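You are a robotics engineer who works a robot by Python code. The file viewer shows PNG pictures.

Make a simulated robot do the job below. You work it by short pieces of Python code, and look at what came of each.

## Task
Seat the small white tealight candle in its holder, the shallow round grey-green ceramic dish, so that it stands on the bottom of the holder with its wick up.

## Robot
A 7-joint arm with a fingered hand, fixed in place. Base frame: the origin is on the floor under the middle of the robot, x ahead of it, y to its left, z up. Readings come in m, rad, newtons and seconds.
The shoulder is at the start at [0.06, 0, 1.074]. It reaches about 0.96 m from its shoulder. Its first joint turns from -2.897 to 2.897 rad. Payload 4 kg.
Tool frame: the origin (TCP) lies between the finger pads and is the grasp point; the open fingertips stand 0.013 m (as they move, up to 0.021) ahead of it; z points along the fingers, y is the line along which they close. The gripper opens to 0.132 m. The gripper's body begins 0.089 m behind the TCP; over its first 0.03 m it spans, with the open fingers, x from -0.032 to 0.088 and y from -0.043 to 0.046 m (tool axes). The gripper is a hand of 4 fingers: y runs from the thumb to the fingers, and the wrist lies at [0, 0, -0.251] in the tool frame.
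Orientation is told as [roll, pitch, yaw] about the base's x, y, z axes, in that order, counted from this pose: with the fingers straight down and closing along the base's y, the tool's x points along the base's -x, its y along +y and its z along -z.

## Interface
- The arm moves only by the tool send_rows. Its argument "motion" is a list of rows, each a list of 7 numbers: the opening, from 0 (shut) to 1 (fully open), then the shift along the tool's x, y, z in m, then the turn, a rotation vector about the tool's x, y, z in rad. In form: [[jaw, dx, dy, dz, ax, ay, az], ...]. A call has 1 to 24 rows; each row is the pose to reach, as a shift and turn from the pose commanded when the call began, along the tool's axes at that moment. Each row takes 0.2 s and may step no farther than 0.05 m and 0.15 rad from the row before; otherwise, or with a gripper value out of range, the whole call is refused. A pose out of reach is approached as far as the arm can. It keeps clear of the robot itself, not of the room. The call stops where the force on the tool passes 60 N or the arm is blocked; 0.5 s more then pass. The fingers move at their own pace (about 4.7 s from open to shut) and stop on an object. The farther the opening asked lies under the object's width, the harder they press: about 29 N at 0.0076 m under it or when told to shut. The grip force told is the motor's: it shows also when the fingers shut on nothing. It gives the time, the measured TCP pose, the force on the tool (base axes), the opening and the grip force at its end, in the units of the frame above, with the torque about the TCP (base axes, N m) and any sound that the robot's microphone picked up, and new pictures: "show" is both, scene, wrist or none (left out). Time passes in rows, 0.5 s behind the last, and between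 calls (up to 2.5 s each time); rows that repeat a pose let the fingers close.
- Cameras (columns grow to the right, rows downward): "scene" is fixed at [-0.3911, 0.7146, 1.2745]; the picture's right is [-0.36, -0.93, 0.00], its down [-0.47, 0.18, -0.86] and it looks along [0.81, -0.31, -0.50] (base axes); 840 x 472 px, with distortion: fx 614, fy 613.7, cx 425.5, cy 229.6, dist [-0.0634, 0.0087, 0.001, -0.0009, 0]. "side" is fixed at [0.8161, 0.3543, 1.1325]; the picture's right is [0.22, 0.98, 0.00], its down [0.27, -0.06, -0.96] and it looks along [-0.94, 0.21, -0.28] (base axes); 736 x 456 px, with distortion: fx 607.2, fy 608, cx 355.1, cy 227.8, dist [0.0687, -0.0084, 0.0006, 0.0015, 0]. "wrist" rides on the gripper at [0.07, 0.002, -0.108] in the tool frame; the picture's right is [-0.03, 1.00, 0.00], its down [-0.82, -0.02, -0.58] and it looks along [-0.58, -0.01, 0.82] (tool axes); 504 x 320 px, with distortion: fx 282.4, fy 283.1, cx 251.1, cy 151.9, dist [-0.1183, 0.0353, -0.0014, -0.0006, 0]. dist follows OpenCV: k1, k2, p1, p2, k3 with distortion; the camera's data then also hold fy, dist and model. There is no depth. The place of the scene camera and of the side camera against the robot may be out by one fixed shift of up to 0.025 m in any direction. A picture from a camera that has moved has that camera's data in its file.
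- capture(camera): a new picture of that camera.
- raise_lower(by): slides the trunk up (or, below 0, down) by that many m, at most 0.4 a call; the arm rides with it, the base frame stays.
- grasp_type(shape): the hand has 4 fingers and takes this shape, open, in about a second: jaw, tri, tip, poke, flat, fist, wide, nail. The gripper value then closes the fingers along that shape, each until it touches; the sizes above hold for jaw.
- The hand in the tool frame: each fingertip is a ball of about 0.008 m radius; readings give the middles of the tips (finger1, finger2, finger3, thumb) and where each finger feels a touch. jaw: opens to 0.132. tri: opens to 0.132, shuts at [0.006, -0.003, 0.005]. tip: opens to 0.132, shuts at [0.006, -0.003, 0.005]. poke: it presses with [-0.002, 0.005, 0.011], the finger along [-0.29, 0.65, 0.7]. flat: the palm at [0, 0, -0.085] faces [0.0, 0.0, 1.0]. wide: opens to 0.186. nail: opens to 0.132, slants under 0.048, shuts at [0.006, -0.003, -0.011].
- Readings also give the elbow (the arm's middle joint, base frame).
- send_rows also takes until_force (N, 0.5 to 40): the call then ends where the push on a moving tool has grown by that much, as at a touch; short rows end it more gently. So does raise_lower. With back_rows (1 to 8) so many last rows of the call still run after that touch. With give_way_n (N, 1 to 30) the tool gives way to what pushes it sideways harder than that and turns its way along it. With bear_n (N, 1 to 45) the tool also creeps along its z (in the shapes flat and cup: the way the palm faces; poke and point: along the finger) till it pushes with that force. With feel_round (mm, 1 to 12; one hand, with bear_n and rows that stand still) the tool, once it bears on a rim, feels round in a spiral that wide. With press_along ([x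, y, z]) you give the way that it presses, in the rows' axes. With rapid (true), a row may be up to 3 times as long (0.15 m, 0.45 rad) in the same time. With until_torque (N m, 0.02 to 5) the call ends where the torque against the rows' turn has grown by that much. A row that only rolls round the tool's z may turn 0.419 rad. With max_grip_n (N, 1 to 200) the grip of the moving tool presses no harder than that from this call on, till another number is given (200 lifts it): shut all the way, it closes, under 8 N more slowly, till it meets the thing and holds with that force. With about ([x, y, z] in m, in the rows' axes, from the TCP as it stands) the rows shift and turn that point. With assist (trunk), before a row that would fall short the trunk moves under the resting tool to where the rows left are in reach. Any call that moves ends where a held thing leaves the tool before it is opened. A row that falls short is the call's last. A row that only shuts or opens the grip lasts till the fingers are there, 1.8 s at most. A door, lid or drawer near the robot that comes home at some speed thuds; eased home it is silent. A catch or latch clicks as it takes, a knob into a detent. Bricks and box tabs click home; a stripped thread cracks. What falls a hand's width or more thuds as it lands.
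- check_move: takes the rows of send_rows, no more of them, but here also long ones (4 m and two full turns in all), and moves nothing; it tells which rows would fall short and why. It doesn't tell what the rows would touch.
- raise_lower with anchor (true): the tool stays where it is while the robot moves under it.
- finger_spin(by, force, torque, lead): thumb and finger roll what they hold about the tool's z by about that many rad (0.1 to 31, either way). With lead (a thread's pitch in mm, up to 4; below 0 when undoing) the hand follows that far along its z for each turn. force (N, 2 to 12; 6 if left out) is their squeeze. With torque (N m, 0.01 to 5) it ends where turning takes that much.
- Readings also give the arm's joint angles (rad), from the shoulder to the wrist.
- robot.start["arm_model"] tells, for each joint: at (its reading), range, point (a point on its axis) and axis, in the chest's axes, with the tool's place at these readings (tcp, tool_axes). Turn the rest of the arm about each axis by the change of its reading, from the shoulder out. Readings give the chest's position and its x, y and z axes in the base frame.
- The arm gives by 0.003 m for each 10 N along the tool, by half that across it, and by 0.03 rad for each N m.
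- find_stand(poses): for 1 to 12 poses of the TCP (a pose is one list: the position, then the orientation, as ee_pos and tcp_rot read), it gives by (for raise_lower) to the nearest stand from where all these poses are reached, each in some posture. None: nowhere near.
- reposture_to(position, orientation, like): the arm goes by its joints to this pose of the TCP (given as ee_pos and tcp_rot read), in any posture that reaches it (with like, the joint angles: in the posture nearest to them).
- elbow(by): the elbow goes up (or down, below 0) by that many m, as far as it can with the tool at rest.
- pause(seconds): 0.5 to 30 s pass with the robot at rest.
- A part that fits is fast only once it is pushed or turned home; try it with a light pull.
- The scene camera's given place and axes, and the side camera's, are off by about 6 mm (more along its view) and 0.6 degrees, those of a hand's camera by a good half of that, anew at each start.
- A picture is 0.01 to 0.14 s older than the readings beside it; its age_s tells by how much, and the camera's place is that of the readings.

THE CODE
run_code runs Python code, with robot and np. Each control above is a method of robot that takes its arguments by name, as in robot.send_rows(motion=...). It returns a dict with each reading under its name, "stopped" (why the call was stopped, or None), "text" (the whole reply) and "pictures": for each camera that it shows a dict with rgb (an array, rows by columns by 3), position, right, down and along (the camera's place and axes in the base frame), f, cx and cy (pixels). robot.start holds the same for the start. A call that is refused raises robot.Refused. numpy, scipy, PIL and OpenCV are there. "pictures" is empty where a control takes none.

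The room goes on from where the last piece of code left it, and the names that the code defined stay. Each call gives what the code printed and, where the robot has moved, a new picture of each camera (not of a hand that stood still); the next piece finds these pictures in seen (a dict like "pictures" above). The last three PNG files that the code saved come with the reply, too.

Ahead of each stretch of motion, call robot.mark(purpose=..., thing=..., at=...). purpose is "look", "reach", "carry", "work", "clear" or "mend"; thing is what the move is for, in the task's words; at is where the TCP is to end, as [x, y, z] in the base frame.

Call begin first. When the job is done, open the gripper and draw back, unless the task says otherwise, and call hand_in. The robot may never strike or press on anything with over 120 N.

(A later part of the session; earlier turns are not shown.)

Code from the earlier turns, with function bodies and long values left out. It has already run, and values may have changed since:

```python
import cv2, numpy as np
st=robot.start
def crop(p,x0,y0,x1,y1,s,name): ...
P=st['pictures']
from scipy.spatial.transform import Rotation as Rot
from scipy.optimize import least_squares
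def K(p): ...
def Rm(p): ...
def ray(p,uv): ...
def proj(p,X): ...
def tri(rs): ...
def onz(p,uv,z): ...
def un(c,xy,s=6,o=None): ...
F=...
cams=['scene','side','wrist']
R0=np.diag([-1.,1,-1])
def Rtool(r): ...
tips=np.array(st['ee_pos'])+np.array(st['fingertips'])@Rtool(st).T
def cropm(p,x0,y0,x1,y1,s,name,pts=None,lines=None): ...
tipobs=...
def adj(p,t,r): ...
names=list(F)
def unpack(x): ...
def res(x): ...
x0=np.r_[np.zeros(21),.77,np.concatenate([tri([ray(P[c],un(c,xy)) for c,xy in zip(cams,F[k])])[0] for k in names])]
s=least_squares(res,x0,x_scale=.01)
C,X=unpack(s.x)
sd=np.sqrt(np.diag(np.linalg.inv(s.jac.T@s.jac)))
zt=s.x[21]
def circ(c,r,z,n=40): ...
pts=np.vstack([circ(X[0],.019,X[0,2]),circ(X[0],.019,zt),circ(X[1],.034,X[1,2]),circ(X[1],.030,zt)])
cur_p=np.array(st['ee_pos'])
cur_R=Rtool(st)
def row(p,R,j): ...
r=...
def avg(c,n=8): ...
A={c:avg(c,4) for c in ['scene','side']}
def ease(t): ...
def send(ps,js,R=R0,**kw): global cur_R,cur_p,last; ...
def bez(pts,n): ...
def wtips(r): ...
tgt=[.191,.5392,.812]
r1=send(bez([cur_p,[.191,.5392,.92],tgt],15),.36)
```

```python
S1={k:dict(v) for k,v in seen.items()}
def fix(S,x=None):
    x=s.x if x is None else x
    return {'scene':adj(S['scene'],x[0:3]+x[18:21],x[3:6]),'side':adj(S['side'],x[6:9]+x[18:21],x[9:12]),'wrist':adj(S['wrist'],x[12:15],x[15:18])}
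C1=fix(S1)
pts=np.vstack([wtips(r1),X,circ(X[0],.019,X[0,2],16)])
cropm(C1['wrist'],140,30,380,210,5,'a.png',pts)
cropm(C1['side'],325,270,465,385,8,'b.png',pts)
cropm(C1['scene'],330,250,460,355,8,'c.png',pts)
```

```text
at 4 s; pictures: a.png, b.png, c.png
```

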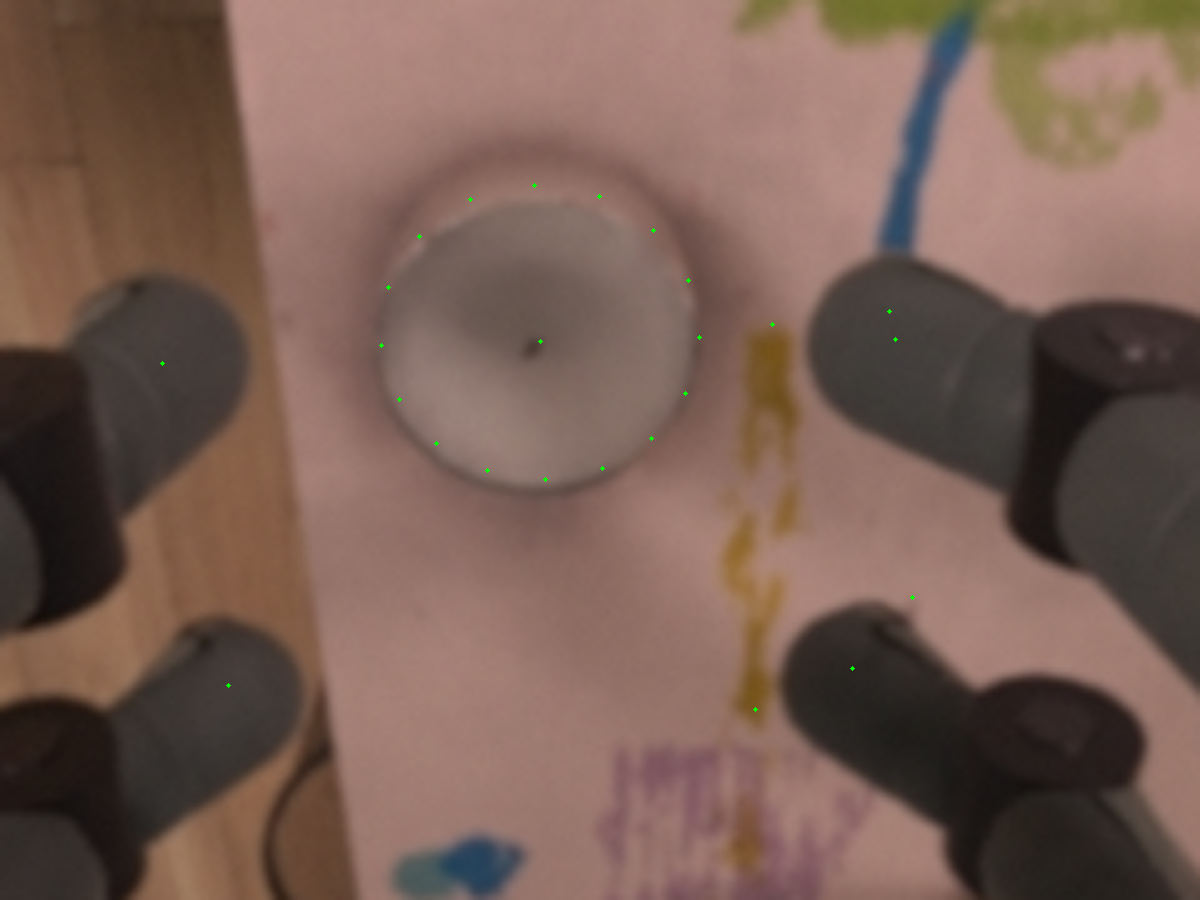

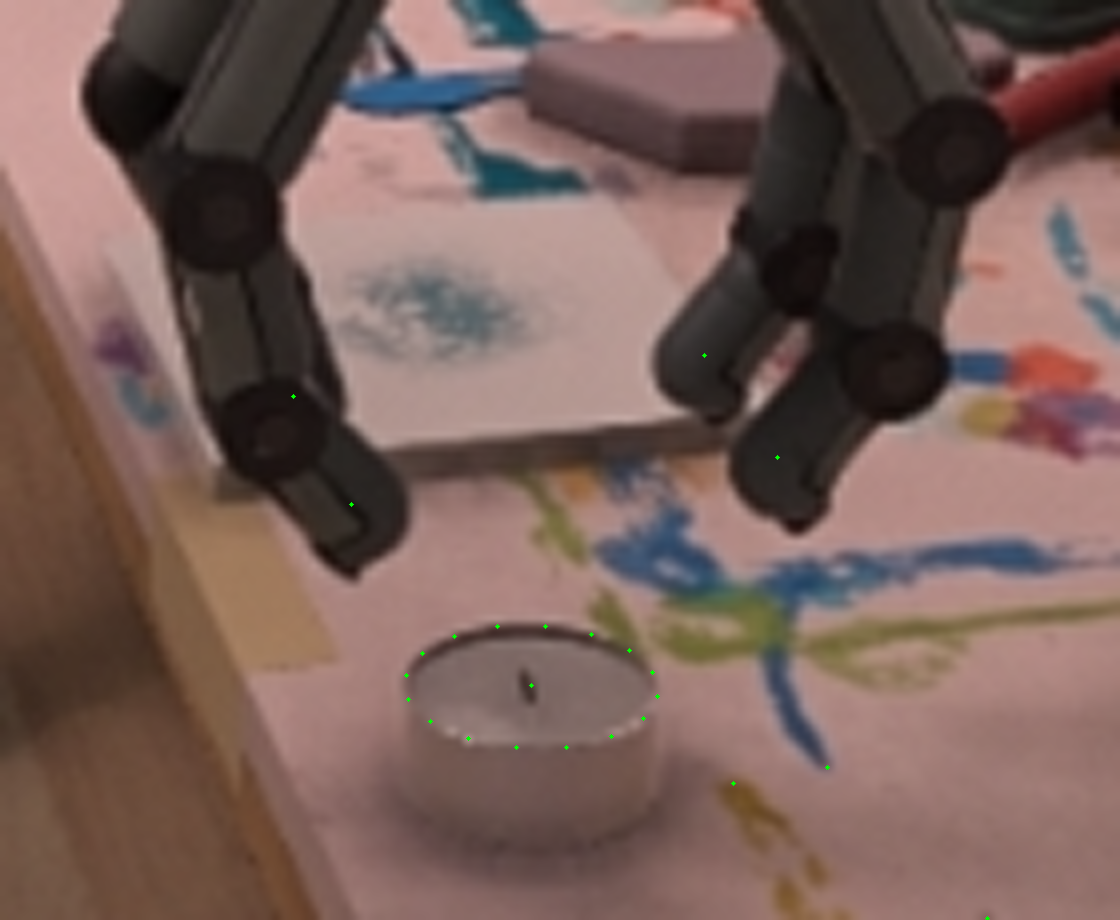

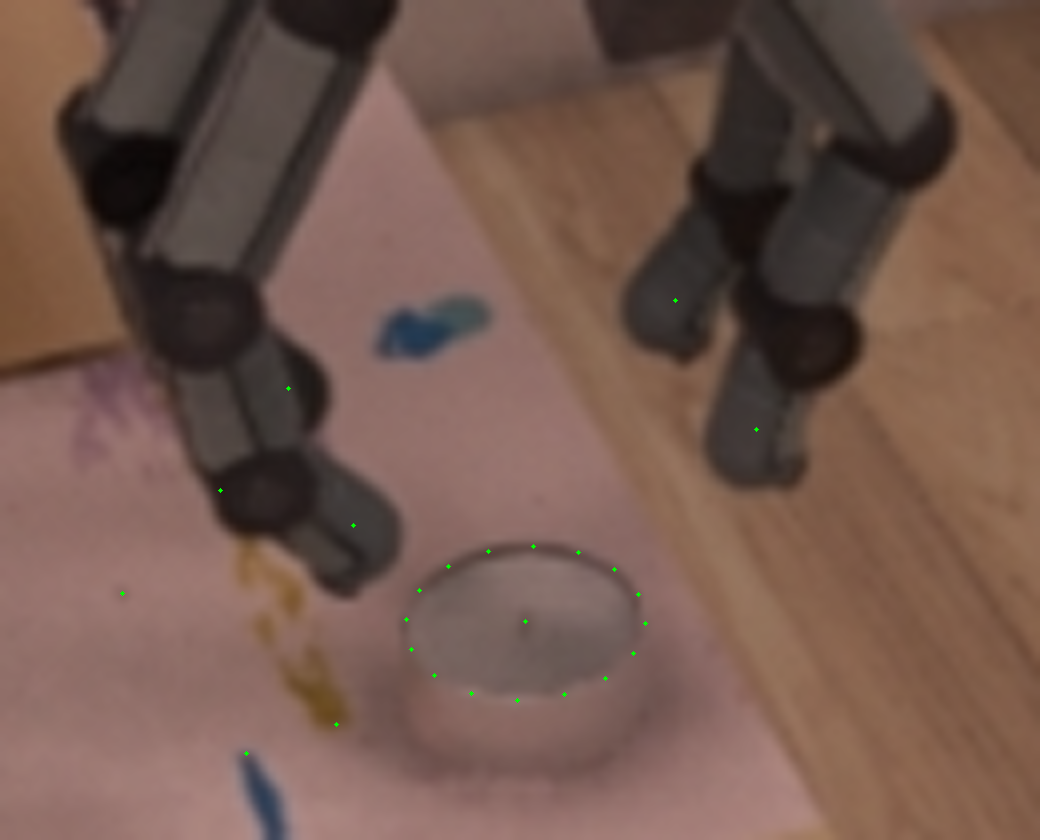

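```python
t1=wtips(r1)
w=lambda xy:un('wrist',xy,5,(140,30));sd_=lambda xy:un('side',xy,8,(325,270));sc=lambda xy:un('scene',xy,8,(330,250))
tipobs1=[('wrist',0,w((897,346))),('wrist',1,w((858,679))),('wrist',2,w((226,694))),('wrist',3,w((160,361))),
('side',0,sd_((705,363))),('side',1,sd_((783,464))),('side',2,sd_((355,509))),('scene',0,sc((350,530))),('scene',2,sc((670,304))),('scene',3,sc((755,439)))]
F1={'candle':w((538,351)),'y1':w((770,335)),'y2':w((753,720))}
# rim centres: take the perspective shift into account by rim points instead
sb=lambda xy:un('side',xy,14,(465,320));cb=lambda xy:un('scene',xy,14,(245,320))
def res2(x):
    r=list(res(x));C1=fix(S1,x);X=x[22:].reshape(-1,3)
    for c,i,uv in tipobs1: r+=list((proj(C1[c],t1[i])[0]-uv)/(1.2 if c=='wrist' else .5))
    for k,uv in F1.items(): r+=list((proj(C1['wrist'],X[names.index(k)])[0]-uv)/.7)
    return np.array(r)
s=least_squares(res2,s.x,x_scale=.01);C,X=unpack(s.x);zt=s.x[21];C1=fix(S1)
print(s.cost,zt,X[:2])
def fitc(obs,z0,cfix=None):
    def f(q):
        c=q[:2] if cfix is None else cfix
        return [np.linalg.norm(onz(p,uv,q[2])[:2]-c)-q[3] for p,uv in obs]
    c0=np.mean([onz(p,uv,z0) for p,uv in obs],0)
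    o=least_squares(f,[c0[0],c0[1],z0,.025]);return o.x,np.std(o.fun)
rim=[(C['side'],sb(q)) for q in [(185,300),(235,375),(350,440),(500,477),(650,485),(800,468),(890,425),(925,350),(760,210),(450,155),(280,190)]]+[(C['scene'],cb(q)) for q in [(635,148),(305,222),(135,430),(165,530),(250,600),(385,635),(560,628),(747,552),(850,450),(885,340),(800,205)]]
print('rim',fitc(rim,.769));rimfit=fitc(rim,.769)[0]
fl=[(C['side'],sb(q)) for q in [(340,345),(450,332),(560,338),(700,370),(800,425)]]+[(C['scene'],cb(q)) for q in [(260,500),(320,390),(450,325),(600,305),(720,325),(790,390)]]+[(C['wrist'],un('wrist',q)) for q in [(1020,70),(1045,140),(1020,220),(960,295),(880,335)]]
print('floor',fitc(fl,.752,rimfit[:2]))
crop(S1['wrist'],390,35,504,170,7,'a.png')
```

```text
25.88005922333221 0.7492496430267045 [[0.1913 0.5388 0.7659]
 [0.1969 0.6808 0.7702]]
rim (array([0.1983, 0.6804, 0.7712, 0.0315]), np.float64(0.0004042871248060119))
floor (array([  0.2009, -12.8318,   0.7575,   0.0246]), np.float64(0.0017578908216677174))
at 4 s; pictures: a.png
```

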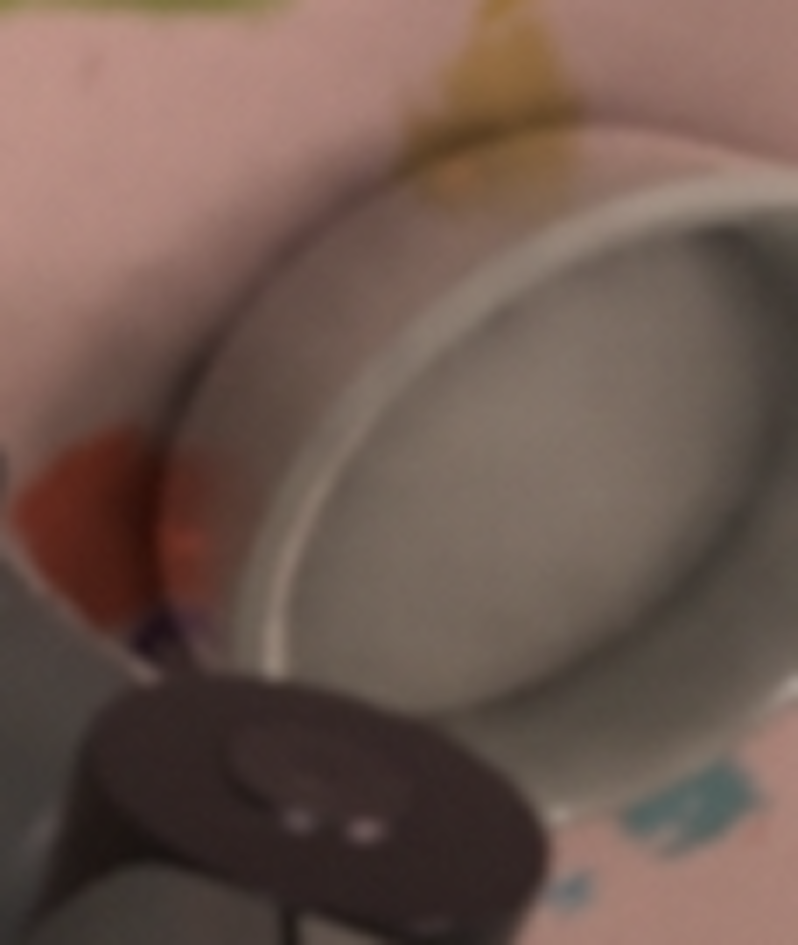

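```python
g=np.array([.1917,.5388,.7683])
robot.mark(purpose='reach',thing='small white tealight candle',at=g.tolist())
ps=bez([cur_p,g],6)
r2=send(ps+[g]*7,[.35,.34,.33,.32,.31,.30,.30]+[0]*6,max_grip_n=8)
print(wtips(r2))
```

```text
time_s: 7.3
ee_pos: [0.1931, 0.5396, 0.7699]
tcp_rot: [0.001, 0.0, 0.001]
force: [0.6, -1.0, 0.7]
mean force: [-0.18, -0.19, 0.0]
ft_torque: [0.01, 0.01, -0.03]
gripper_width: 0.0173
finger_force: 7.5
shape: jaw
fingertips: [[0.0182, 0.0153, 0.0037], [-0.0184, 0.0163, 0.0053], [-0.0173, -0.0145, 0.0046], [0.0193, -0.0142, 0.0044]]
touch: [[0.0151, 0.0122, 0.0039], [-0.0155, 0.0128, 0.0047], [-0.0138, -0.0125, 0.004], [0.0153, -0.0098, 0.0046]]
joint angles: [-1.314, 0.951, 0.026, 1.529, -0.033, 0.661, -0.215]
elbow: [0.1426, 0.3105, 1.2586]
joints allow a turn about the tool's z of: [3.84, -3.491]
trunk travel left (down, up): [-0.519, 0.071]
chest position: [-0.0007, 0.0003, 1.0749]
chest axes: [[1.0, 0.0, -0.0001], [0.0, 1.0, -0.0002], [0.0001, 0.0002, 1.0]]
[[0.1749 0.5549 0.7662]
 [0.2115 0.5559 0.7646]
 [0.2104 0.5251 0.7653]
 [0.1738 0.5254 0.7655]]
at 7 s; pictures: scene, wrist, side
```

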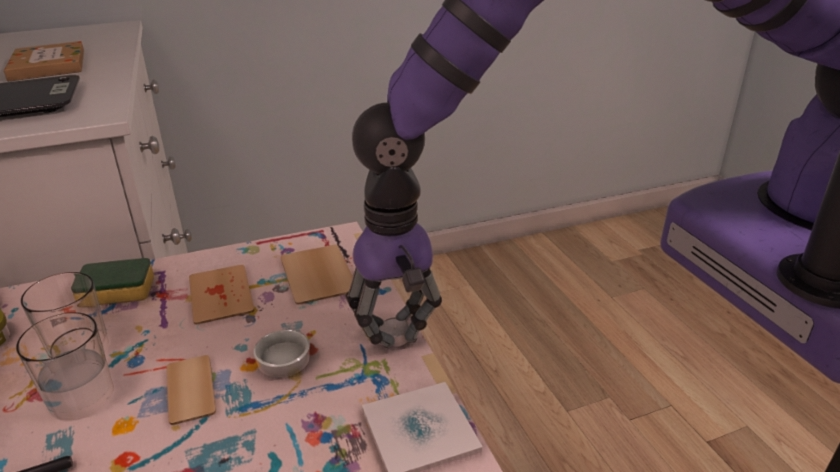

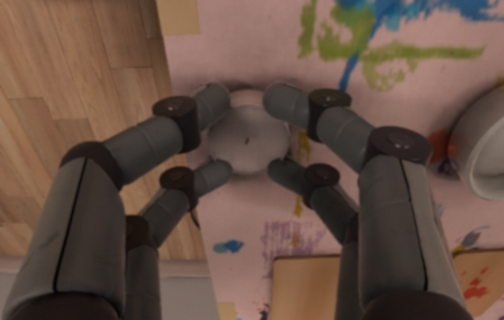

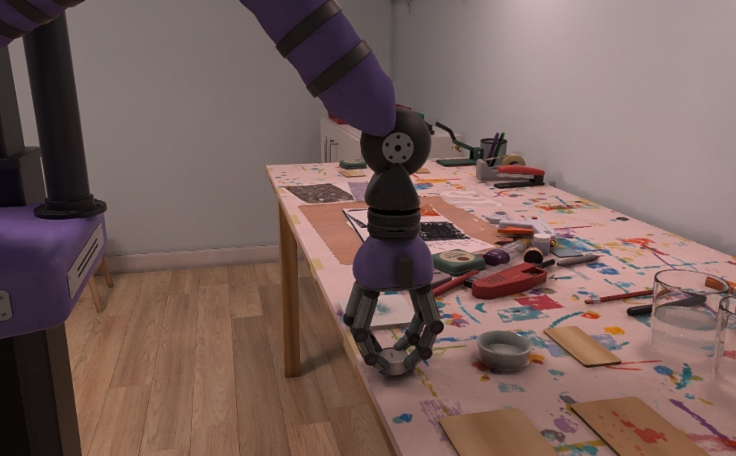

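```python
S2={k:dict(v) for k,v in seen.items()};C2=fix(S2)
tch=np.array(r2['ee_pos'])+np.array(r2['touch'])@Rtool(r2).T
pts=np.vstack([wtips(r2),tch,circ(X[0],.019,X[0,2],16)])
cropm(C2['wrist'],160,60,340,210,6,'a.png',pts)
cropm(C2['side'],345,315,445,390,11,'b.png',pts)
cropm(C2['scene'],350,290,445,360,11,'c.png',pts)
```

```text
at 7 s; pictures: a.png, b.png, c.png
```

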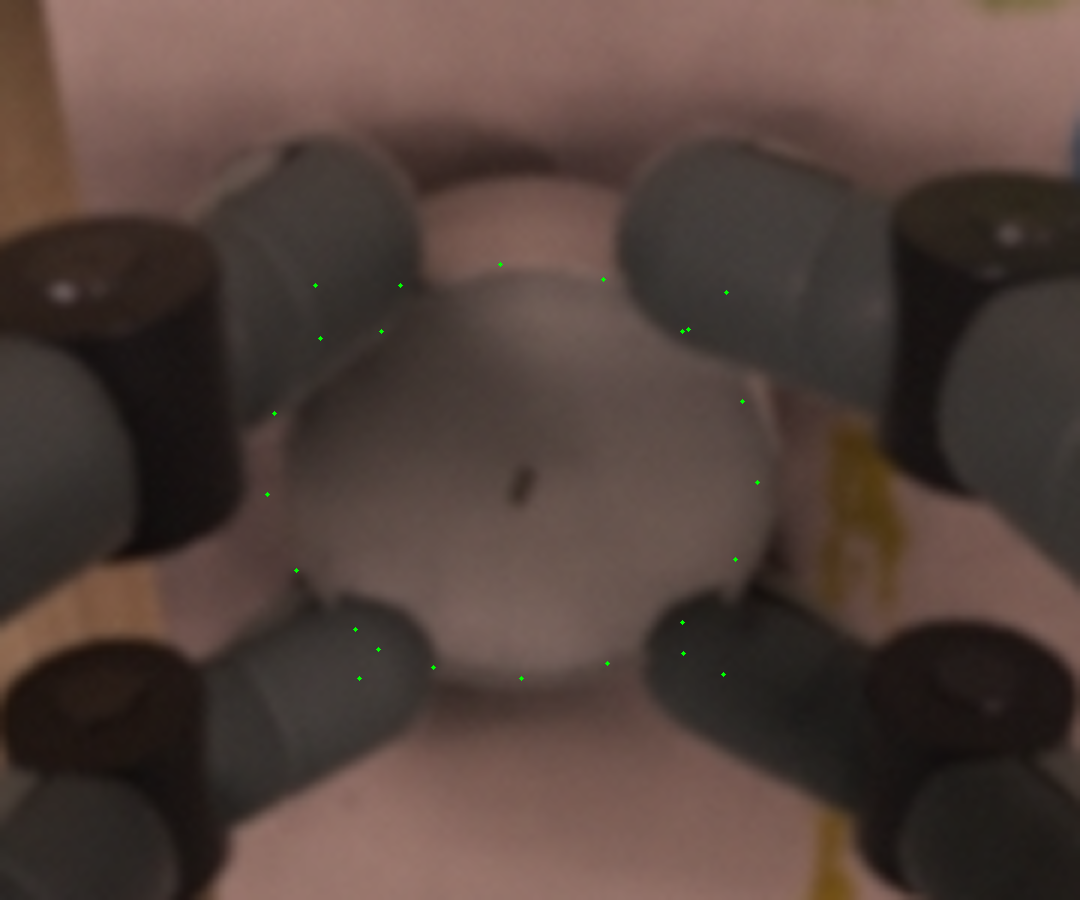

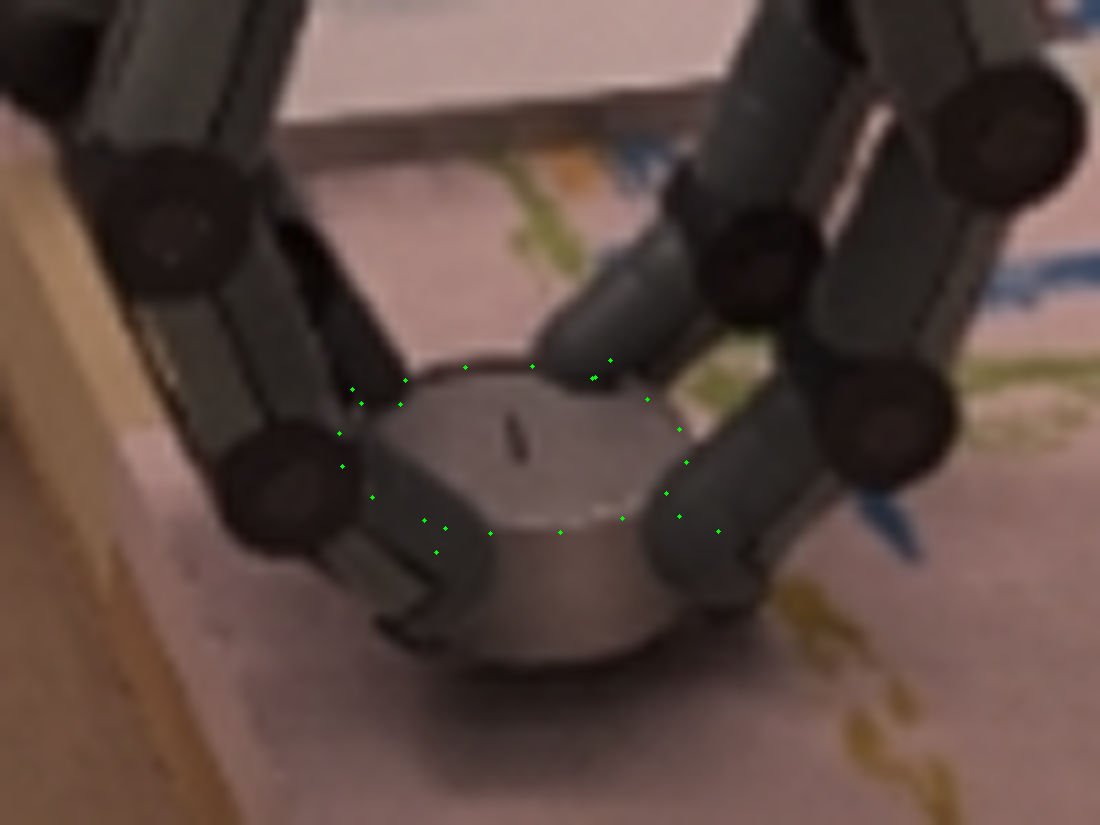

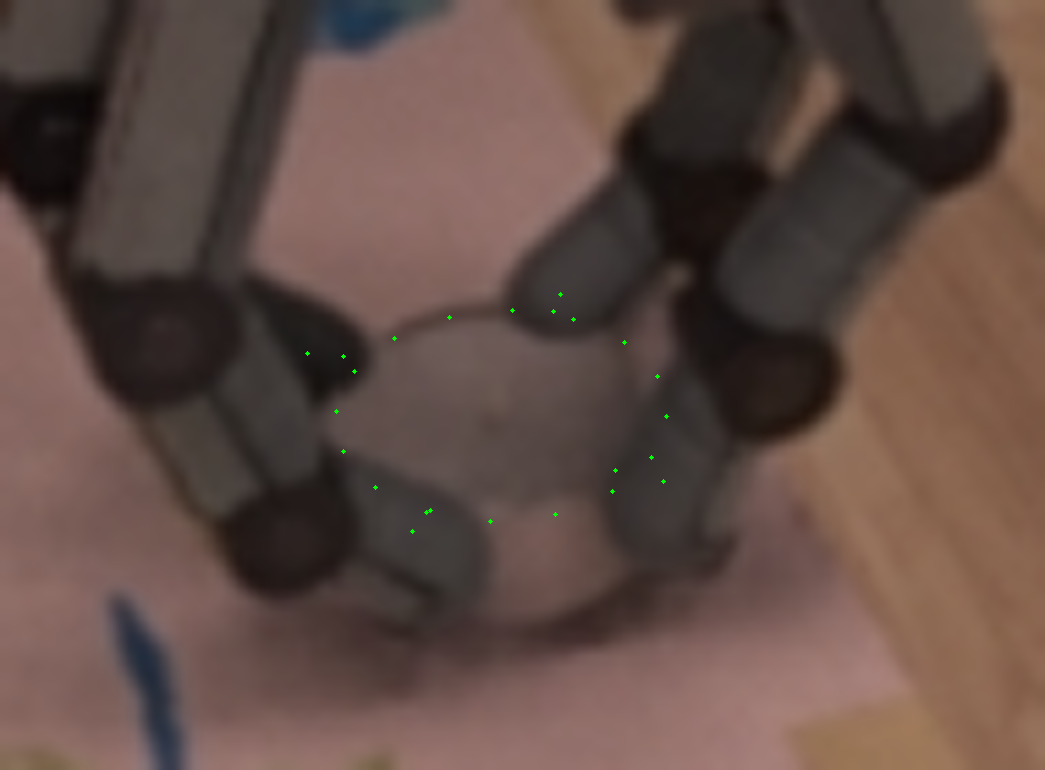

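```python
over=np.array([.1985,.680,.806])
robot.mark(purpose='carry',thing='small white tealight candle',at=[.1985,.680,.783])
r3=send(bez([cur_p,cur_p+[0,0,.06],cur_p+[0,.02,.06],over+[0,0,.035],over],16),0)
print(wtips(r3))
S3={c:robot.capture(camera=c)['pictures'][c] for c in cams};C3=fix(S3)
pts=np.vstack([wtips(r3),circ(rimfit,rimfit[3],rimfit[2],32)])
cropm(C3['wrist'],150,30,350,210,5,'a.png',pts)
cropm(C3['side'],450,285,560,380,10,'b.png',pts)
cropm(C3['scene'],230,285,335,385,10,'c.png',pts)
```

```text
time_s: 11.0
ee_pos: [0.1994, 0.6801, 0.8066]
tcp_rot: [0.001, 0.0, 0.001]
force: [-0.5, 0.5, -0.7]
ft_torque: [-0.01, 0.01, -0.01]
gripper_width: 0.0172
finger_force: 8.0
shape: jaw
fingertips: [[0.0182, 0.0164, 0.0042], [-0.0177, 0.0152, 0.0041], [-0.0178, -0.0162, 0.0048], [0.0193, -0.0142, 0.0044]]
touch: [[0.0138, 0.0126, 0.0039], [-0.0153, 0.0137, 0.0044], [-0.0142, -0.0123, 0.005], [0.0142, -0.0103, 0.0051]]
joint angles: [-1.365, 1.335, 0.012, 0.548, -0.012, 1.258, -0.199]
elbow: [0.136, 0.3583, 1.1243]
joints allow a turn about the tool's z of: [3.316, -2.967]
trunk travel left (down, up): [-0.519, 0.071]
chest position: [-0.0007, 0.0003, 1.0745]
chest axes: [[1.0, 0.0, -0.0001], [0.0, 1.0, -0.0002], [0.0001, 0.0002, 1.0]]
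[[0.1812 0.6965 0.8024]
 [0.2171 0.6953 0.8025]
 [0.2172 0.6639 0.8018]
 [0.1801 0.6659 0.8022]]
at 11 s; pictures: scene, wrist, side, a.png, b.png, c.png
```

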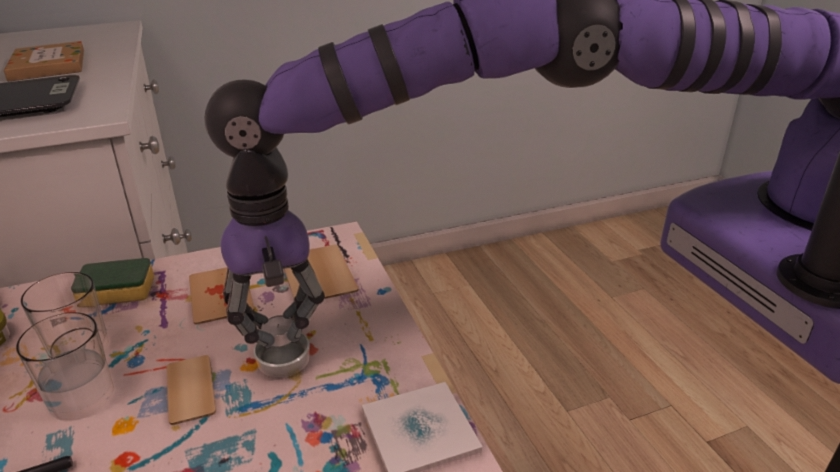

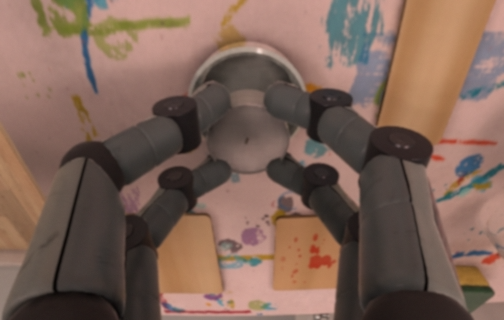

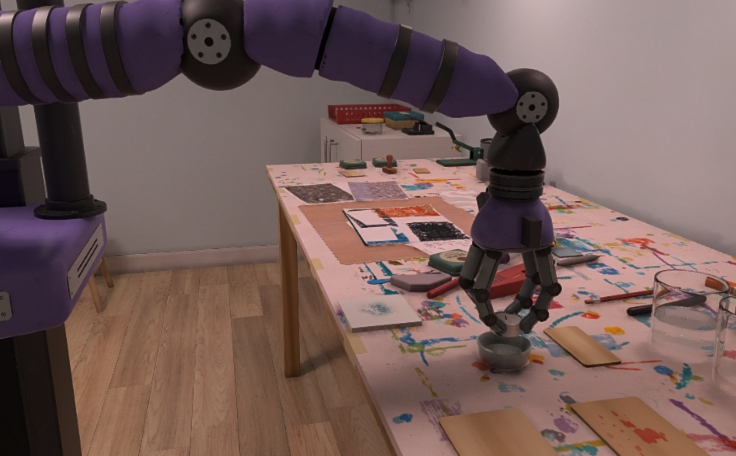

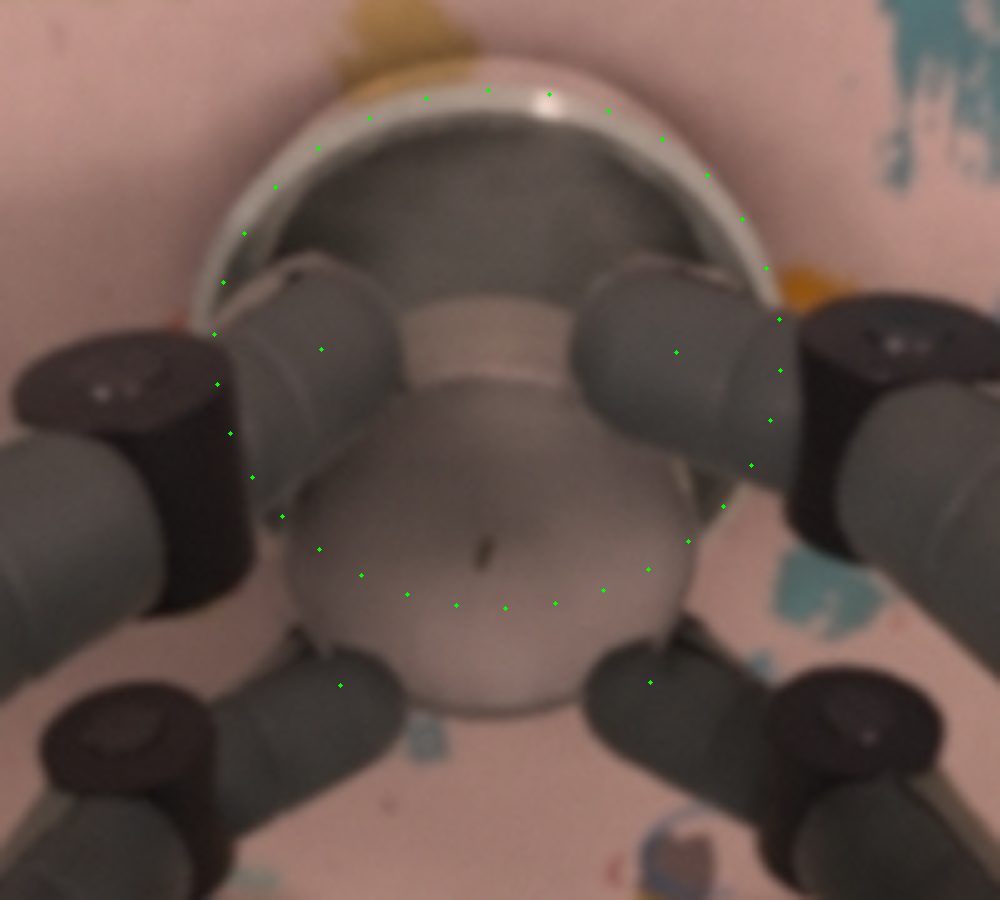

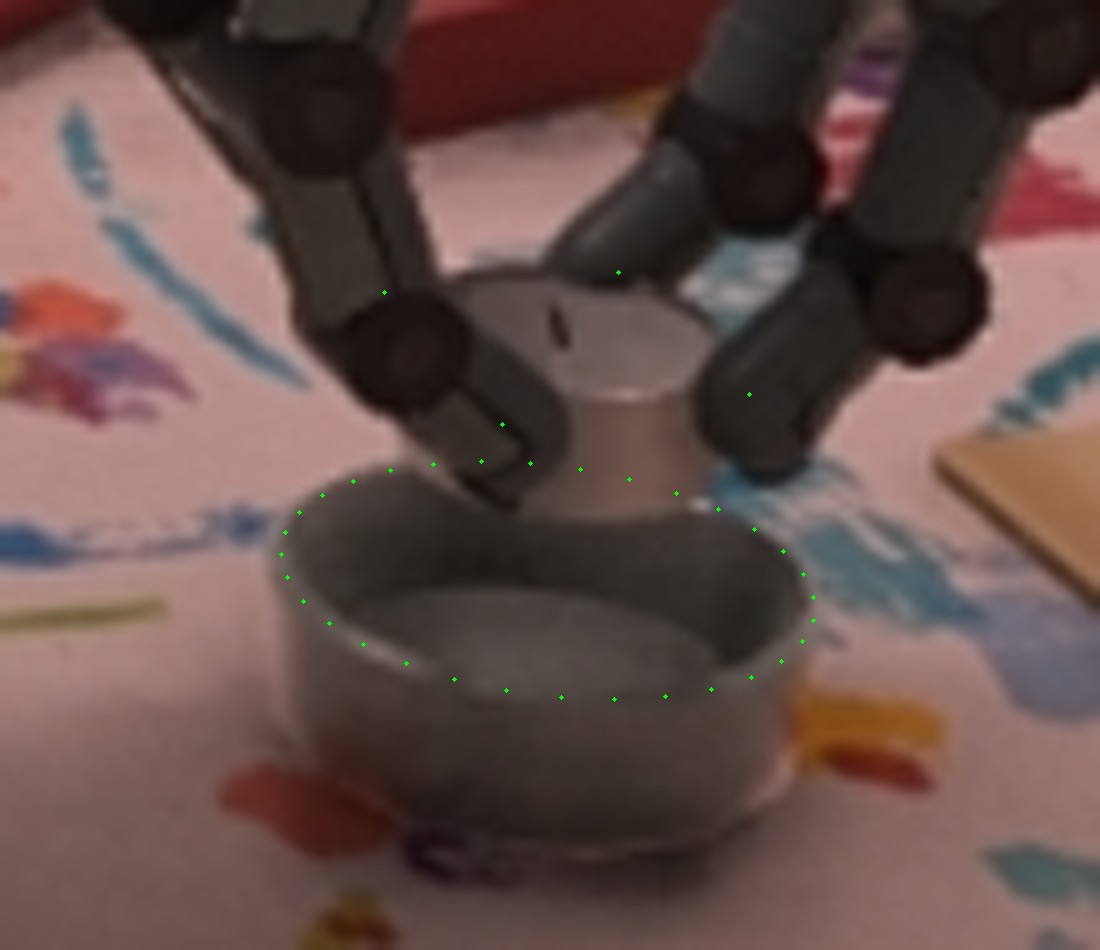

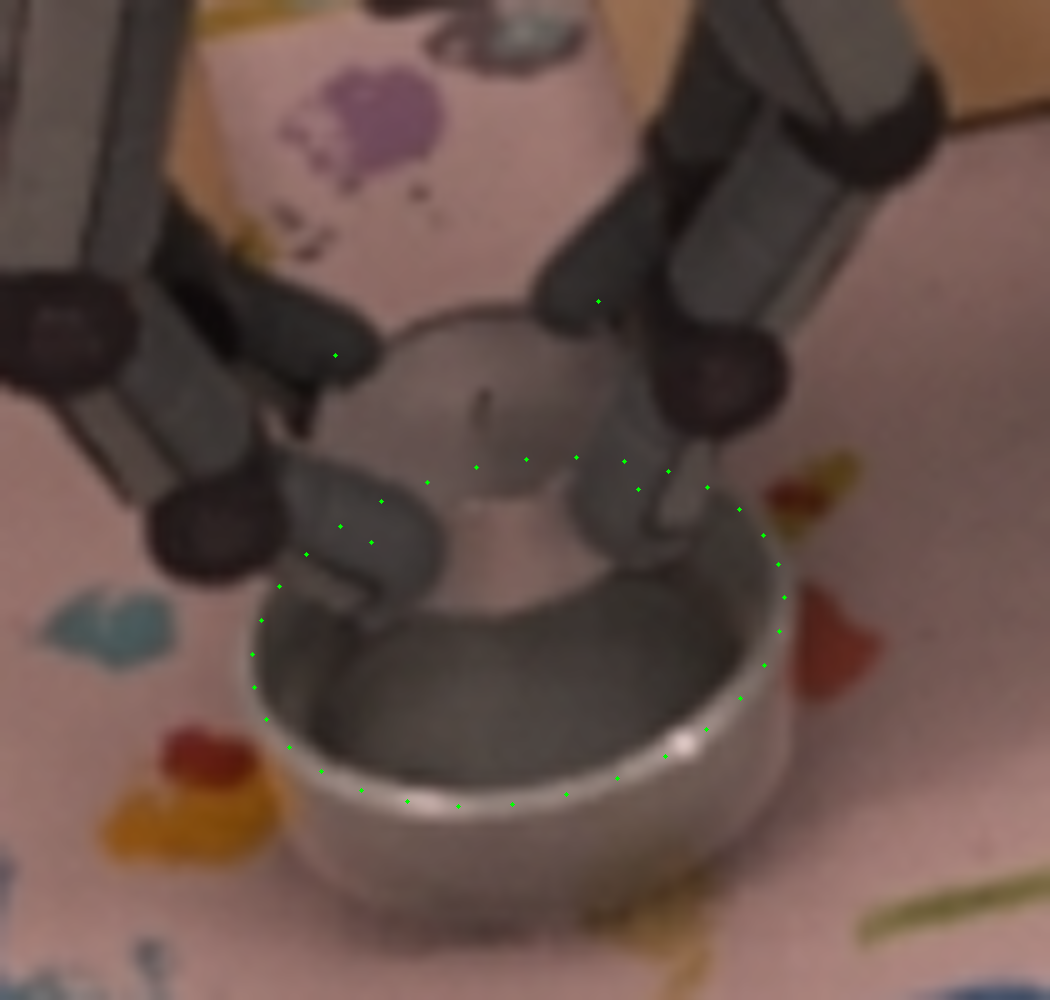

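```python
robot.mark(purpose='carry',thing='small white tealight candle',at=[.1985,.6795,.782])
zs=[.802,.797,.793,.790,.788]+list(np.arange(.7865,.7735,-.0013))
r4=send([[.1985,.6795,z] for z in zs],0,until_force=2.0)
print(wtips(r4))
S4={c:robot.capture(camera=c)['pictures'][c] for c in cams};C4=fix(S4)
cropm(C4['wrist'],150,30,350,210,5,'a.png')
cropm(C4['side'],450,285,560,380,10,'b.png')
cropm(C4['scene'],230,285,335,385,10,'c.png')
```

```text
time_s: 13.4
ee_pos: [0.1999, 0.6797, 0.7865]
tcp_rot: [0.001, 0.002, 0.001]
force: [0.8, 0.0, 0.6]
ft_torque: [0.0, 0.05, -0.03]
gripper_width: 0.0172
finger_force: 8.0
shape: jaw
fingertips: [[0.0182, 0.0164, 0.0042], [-0.0185, 0.0168, 0.0048], [-0.0178, -0.0162, 0.0048], [0.0193, -0.0142, 0.0044]]
touch: [[0.0145, 0.0115, 0.0045], [-0.0153, 0.0134, 0.0044], [-0.0143, -0.012, 0.005], [0.0162, -0.0105, 0.0063]]
joint angles: [-1.365, 1.367, 0.014, 0.543, -0.014, 1.234, -0.199]
elbow: [0.1338, 0.363, 1.1139]
joints allow a turn about the tool's z of: [3.316, -2.967]
trunk travel left (down, up): [-0.519, 0.071]
chest position: [-0.0007, 0.0003, 1.0745]
chest axes: [[1.0, 0.0, -0.0001], [0.0, 1.0, -0.0001], [0.0001, 0.0001, 1.0]]
stopped in row 10: the force on the tool changed by as much as was asked; the commanded pose now lies on the row's line, as far along as the tool got
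[[0.1817 0.6961 0.7824]
 [0.2184 0.6965 0.7817]
 [0.2177 0.6635 0.7816]
 [0.1806 0.6655 0.7821]]
at 13 s; pictures: scene, wrist, side, a.png, b.png, c.png
```

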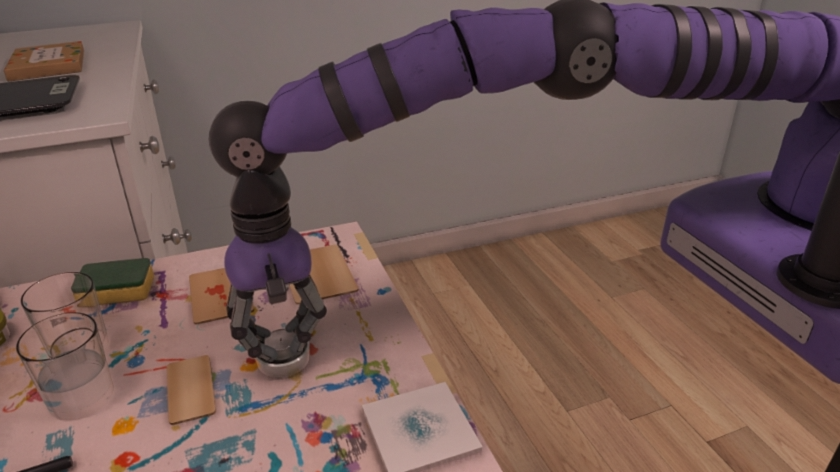

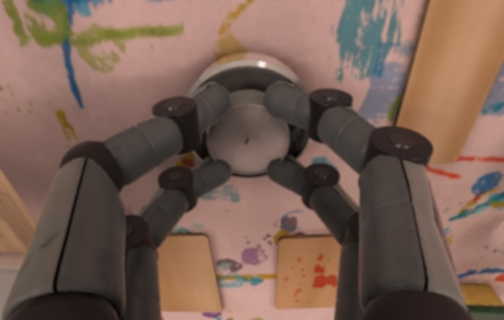

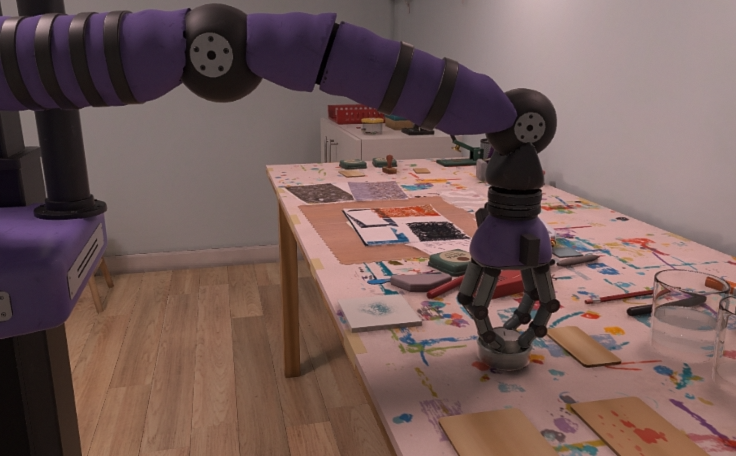

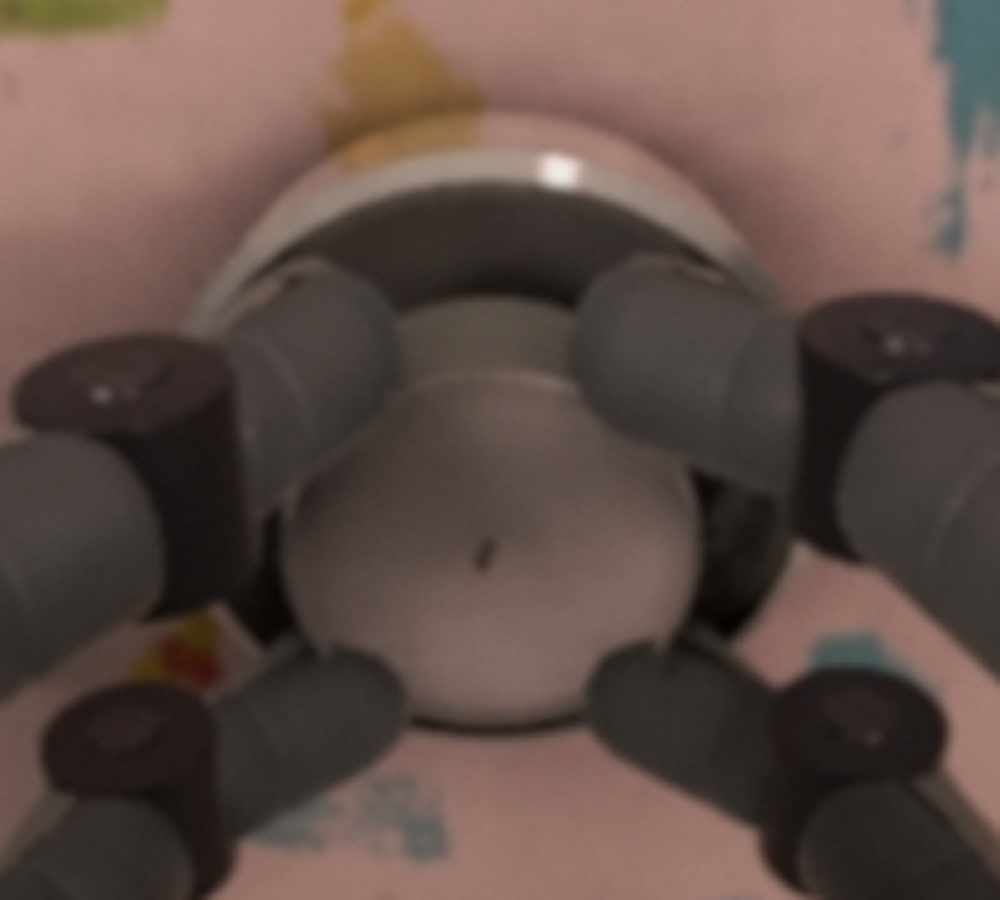

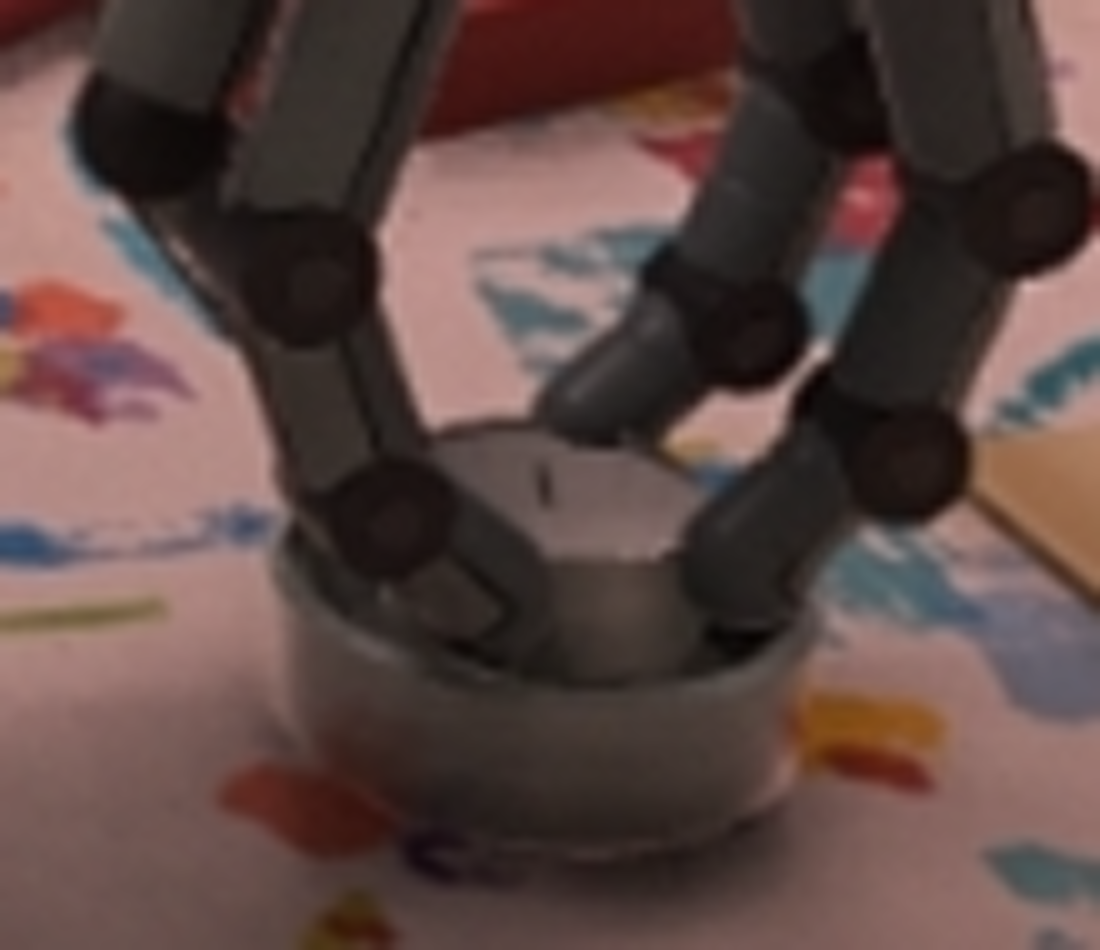

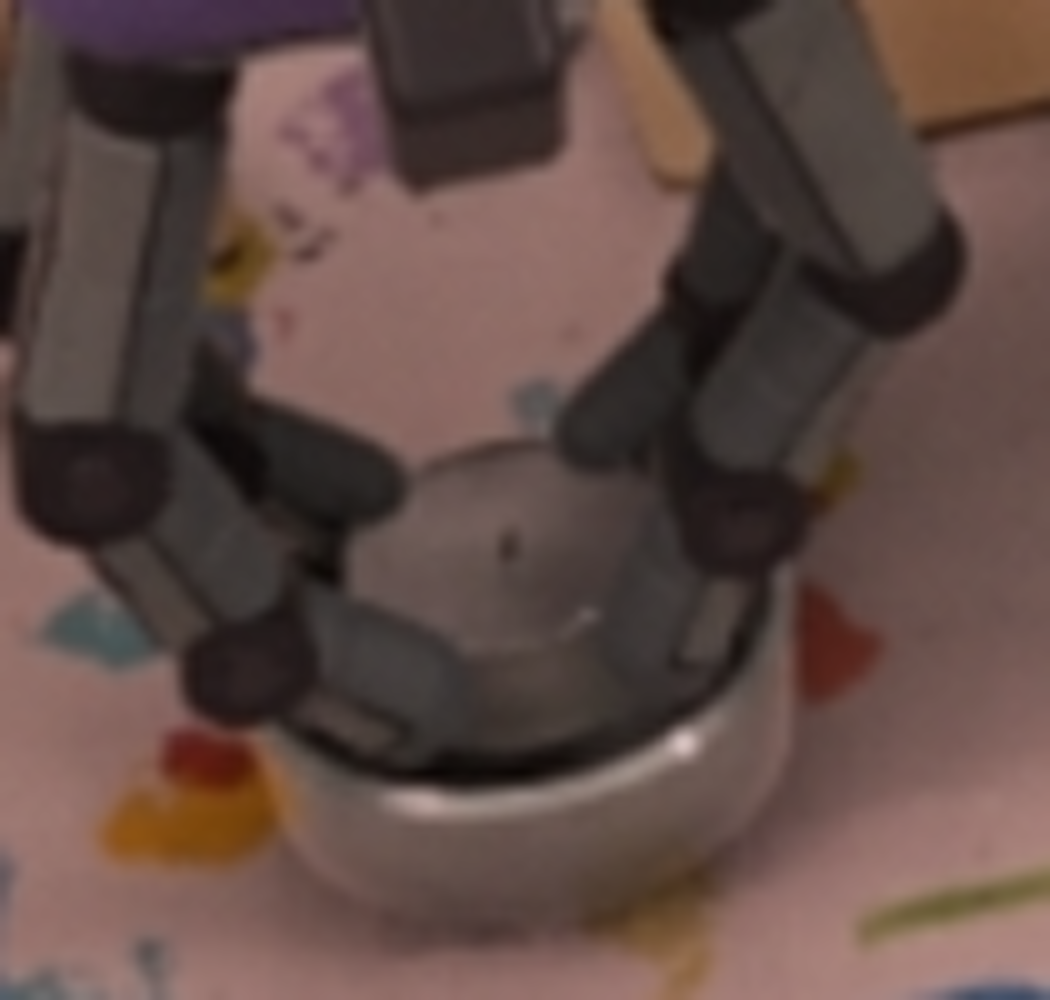

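```python
q=robot.capture(camera='wrist');print(q.keys());print(q['text'])
fs=[robot.capture(camera='wrist') for i in range(6)]
if 'force' in fs[0]: print(np.array([f['force'] for f in fs]),np.array([f['ft_torque'] for f in fs]))
A4={c:avg(c,4) for c in cams}
for c in A4: A4[c]['rgb']=(255*(A4[c]['rgb']/255.)**.55).astype(np.uint8)
C4=fix(A4)
cropm(C4['side'],465,315,545,378,14,'b.png')
cropm(C4['scene'],245,320,325,385,14,'c.png')
cropm(C4['wrist'],170,40,330,190,6,'a.png',circ(rimfit,rimfit[3],rimfit[2],48))
```

```text
dict_keys(['stopped', 'text', 'taken', 'pictures'])
taken
at 13 s; pictures: b.png, c.png, a.png
```

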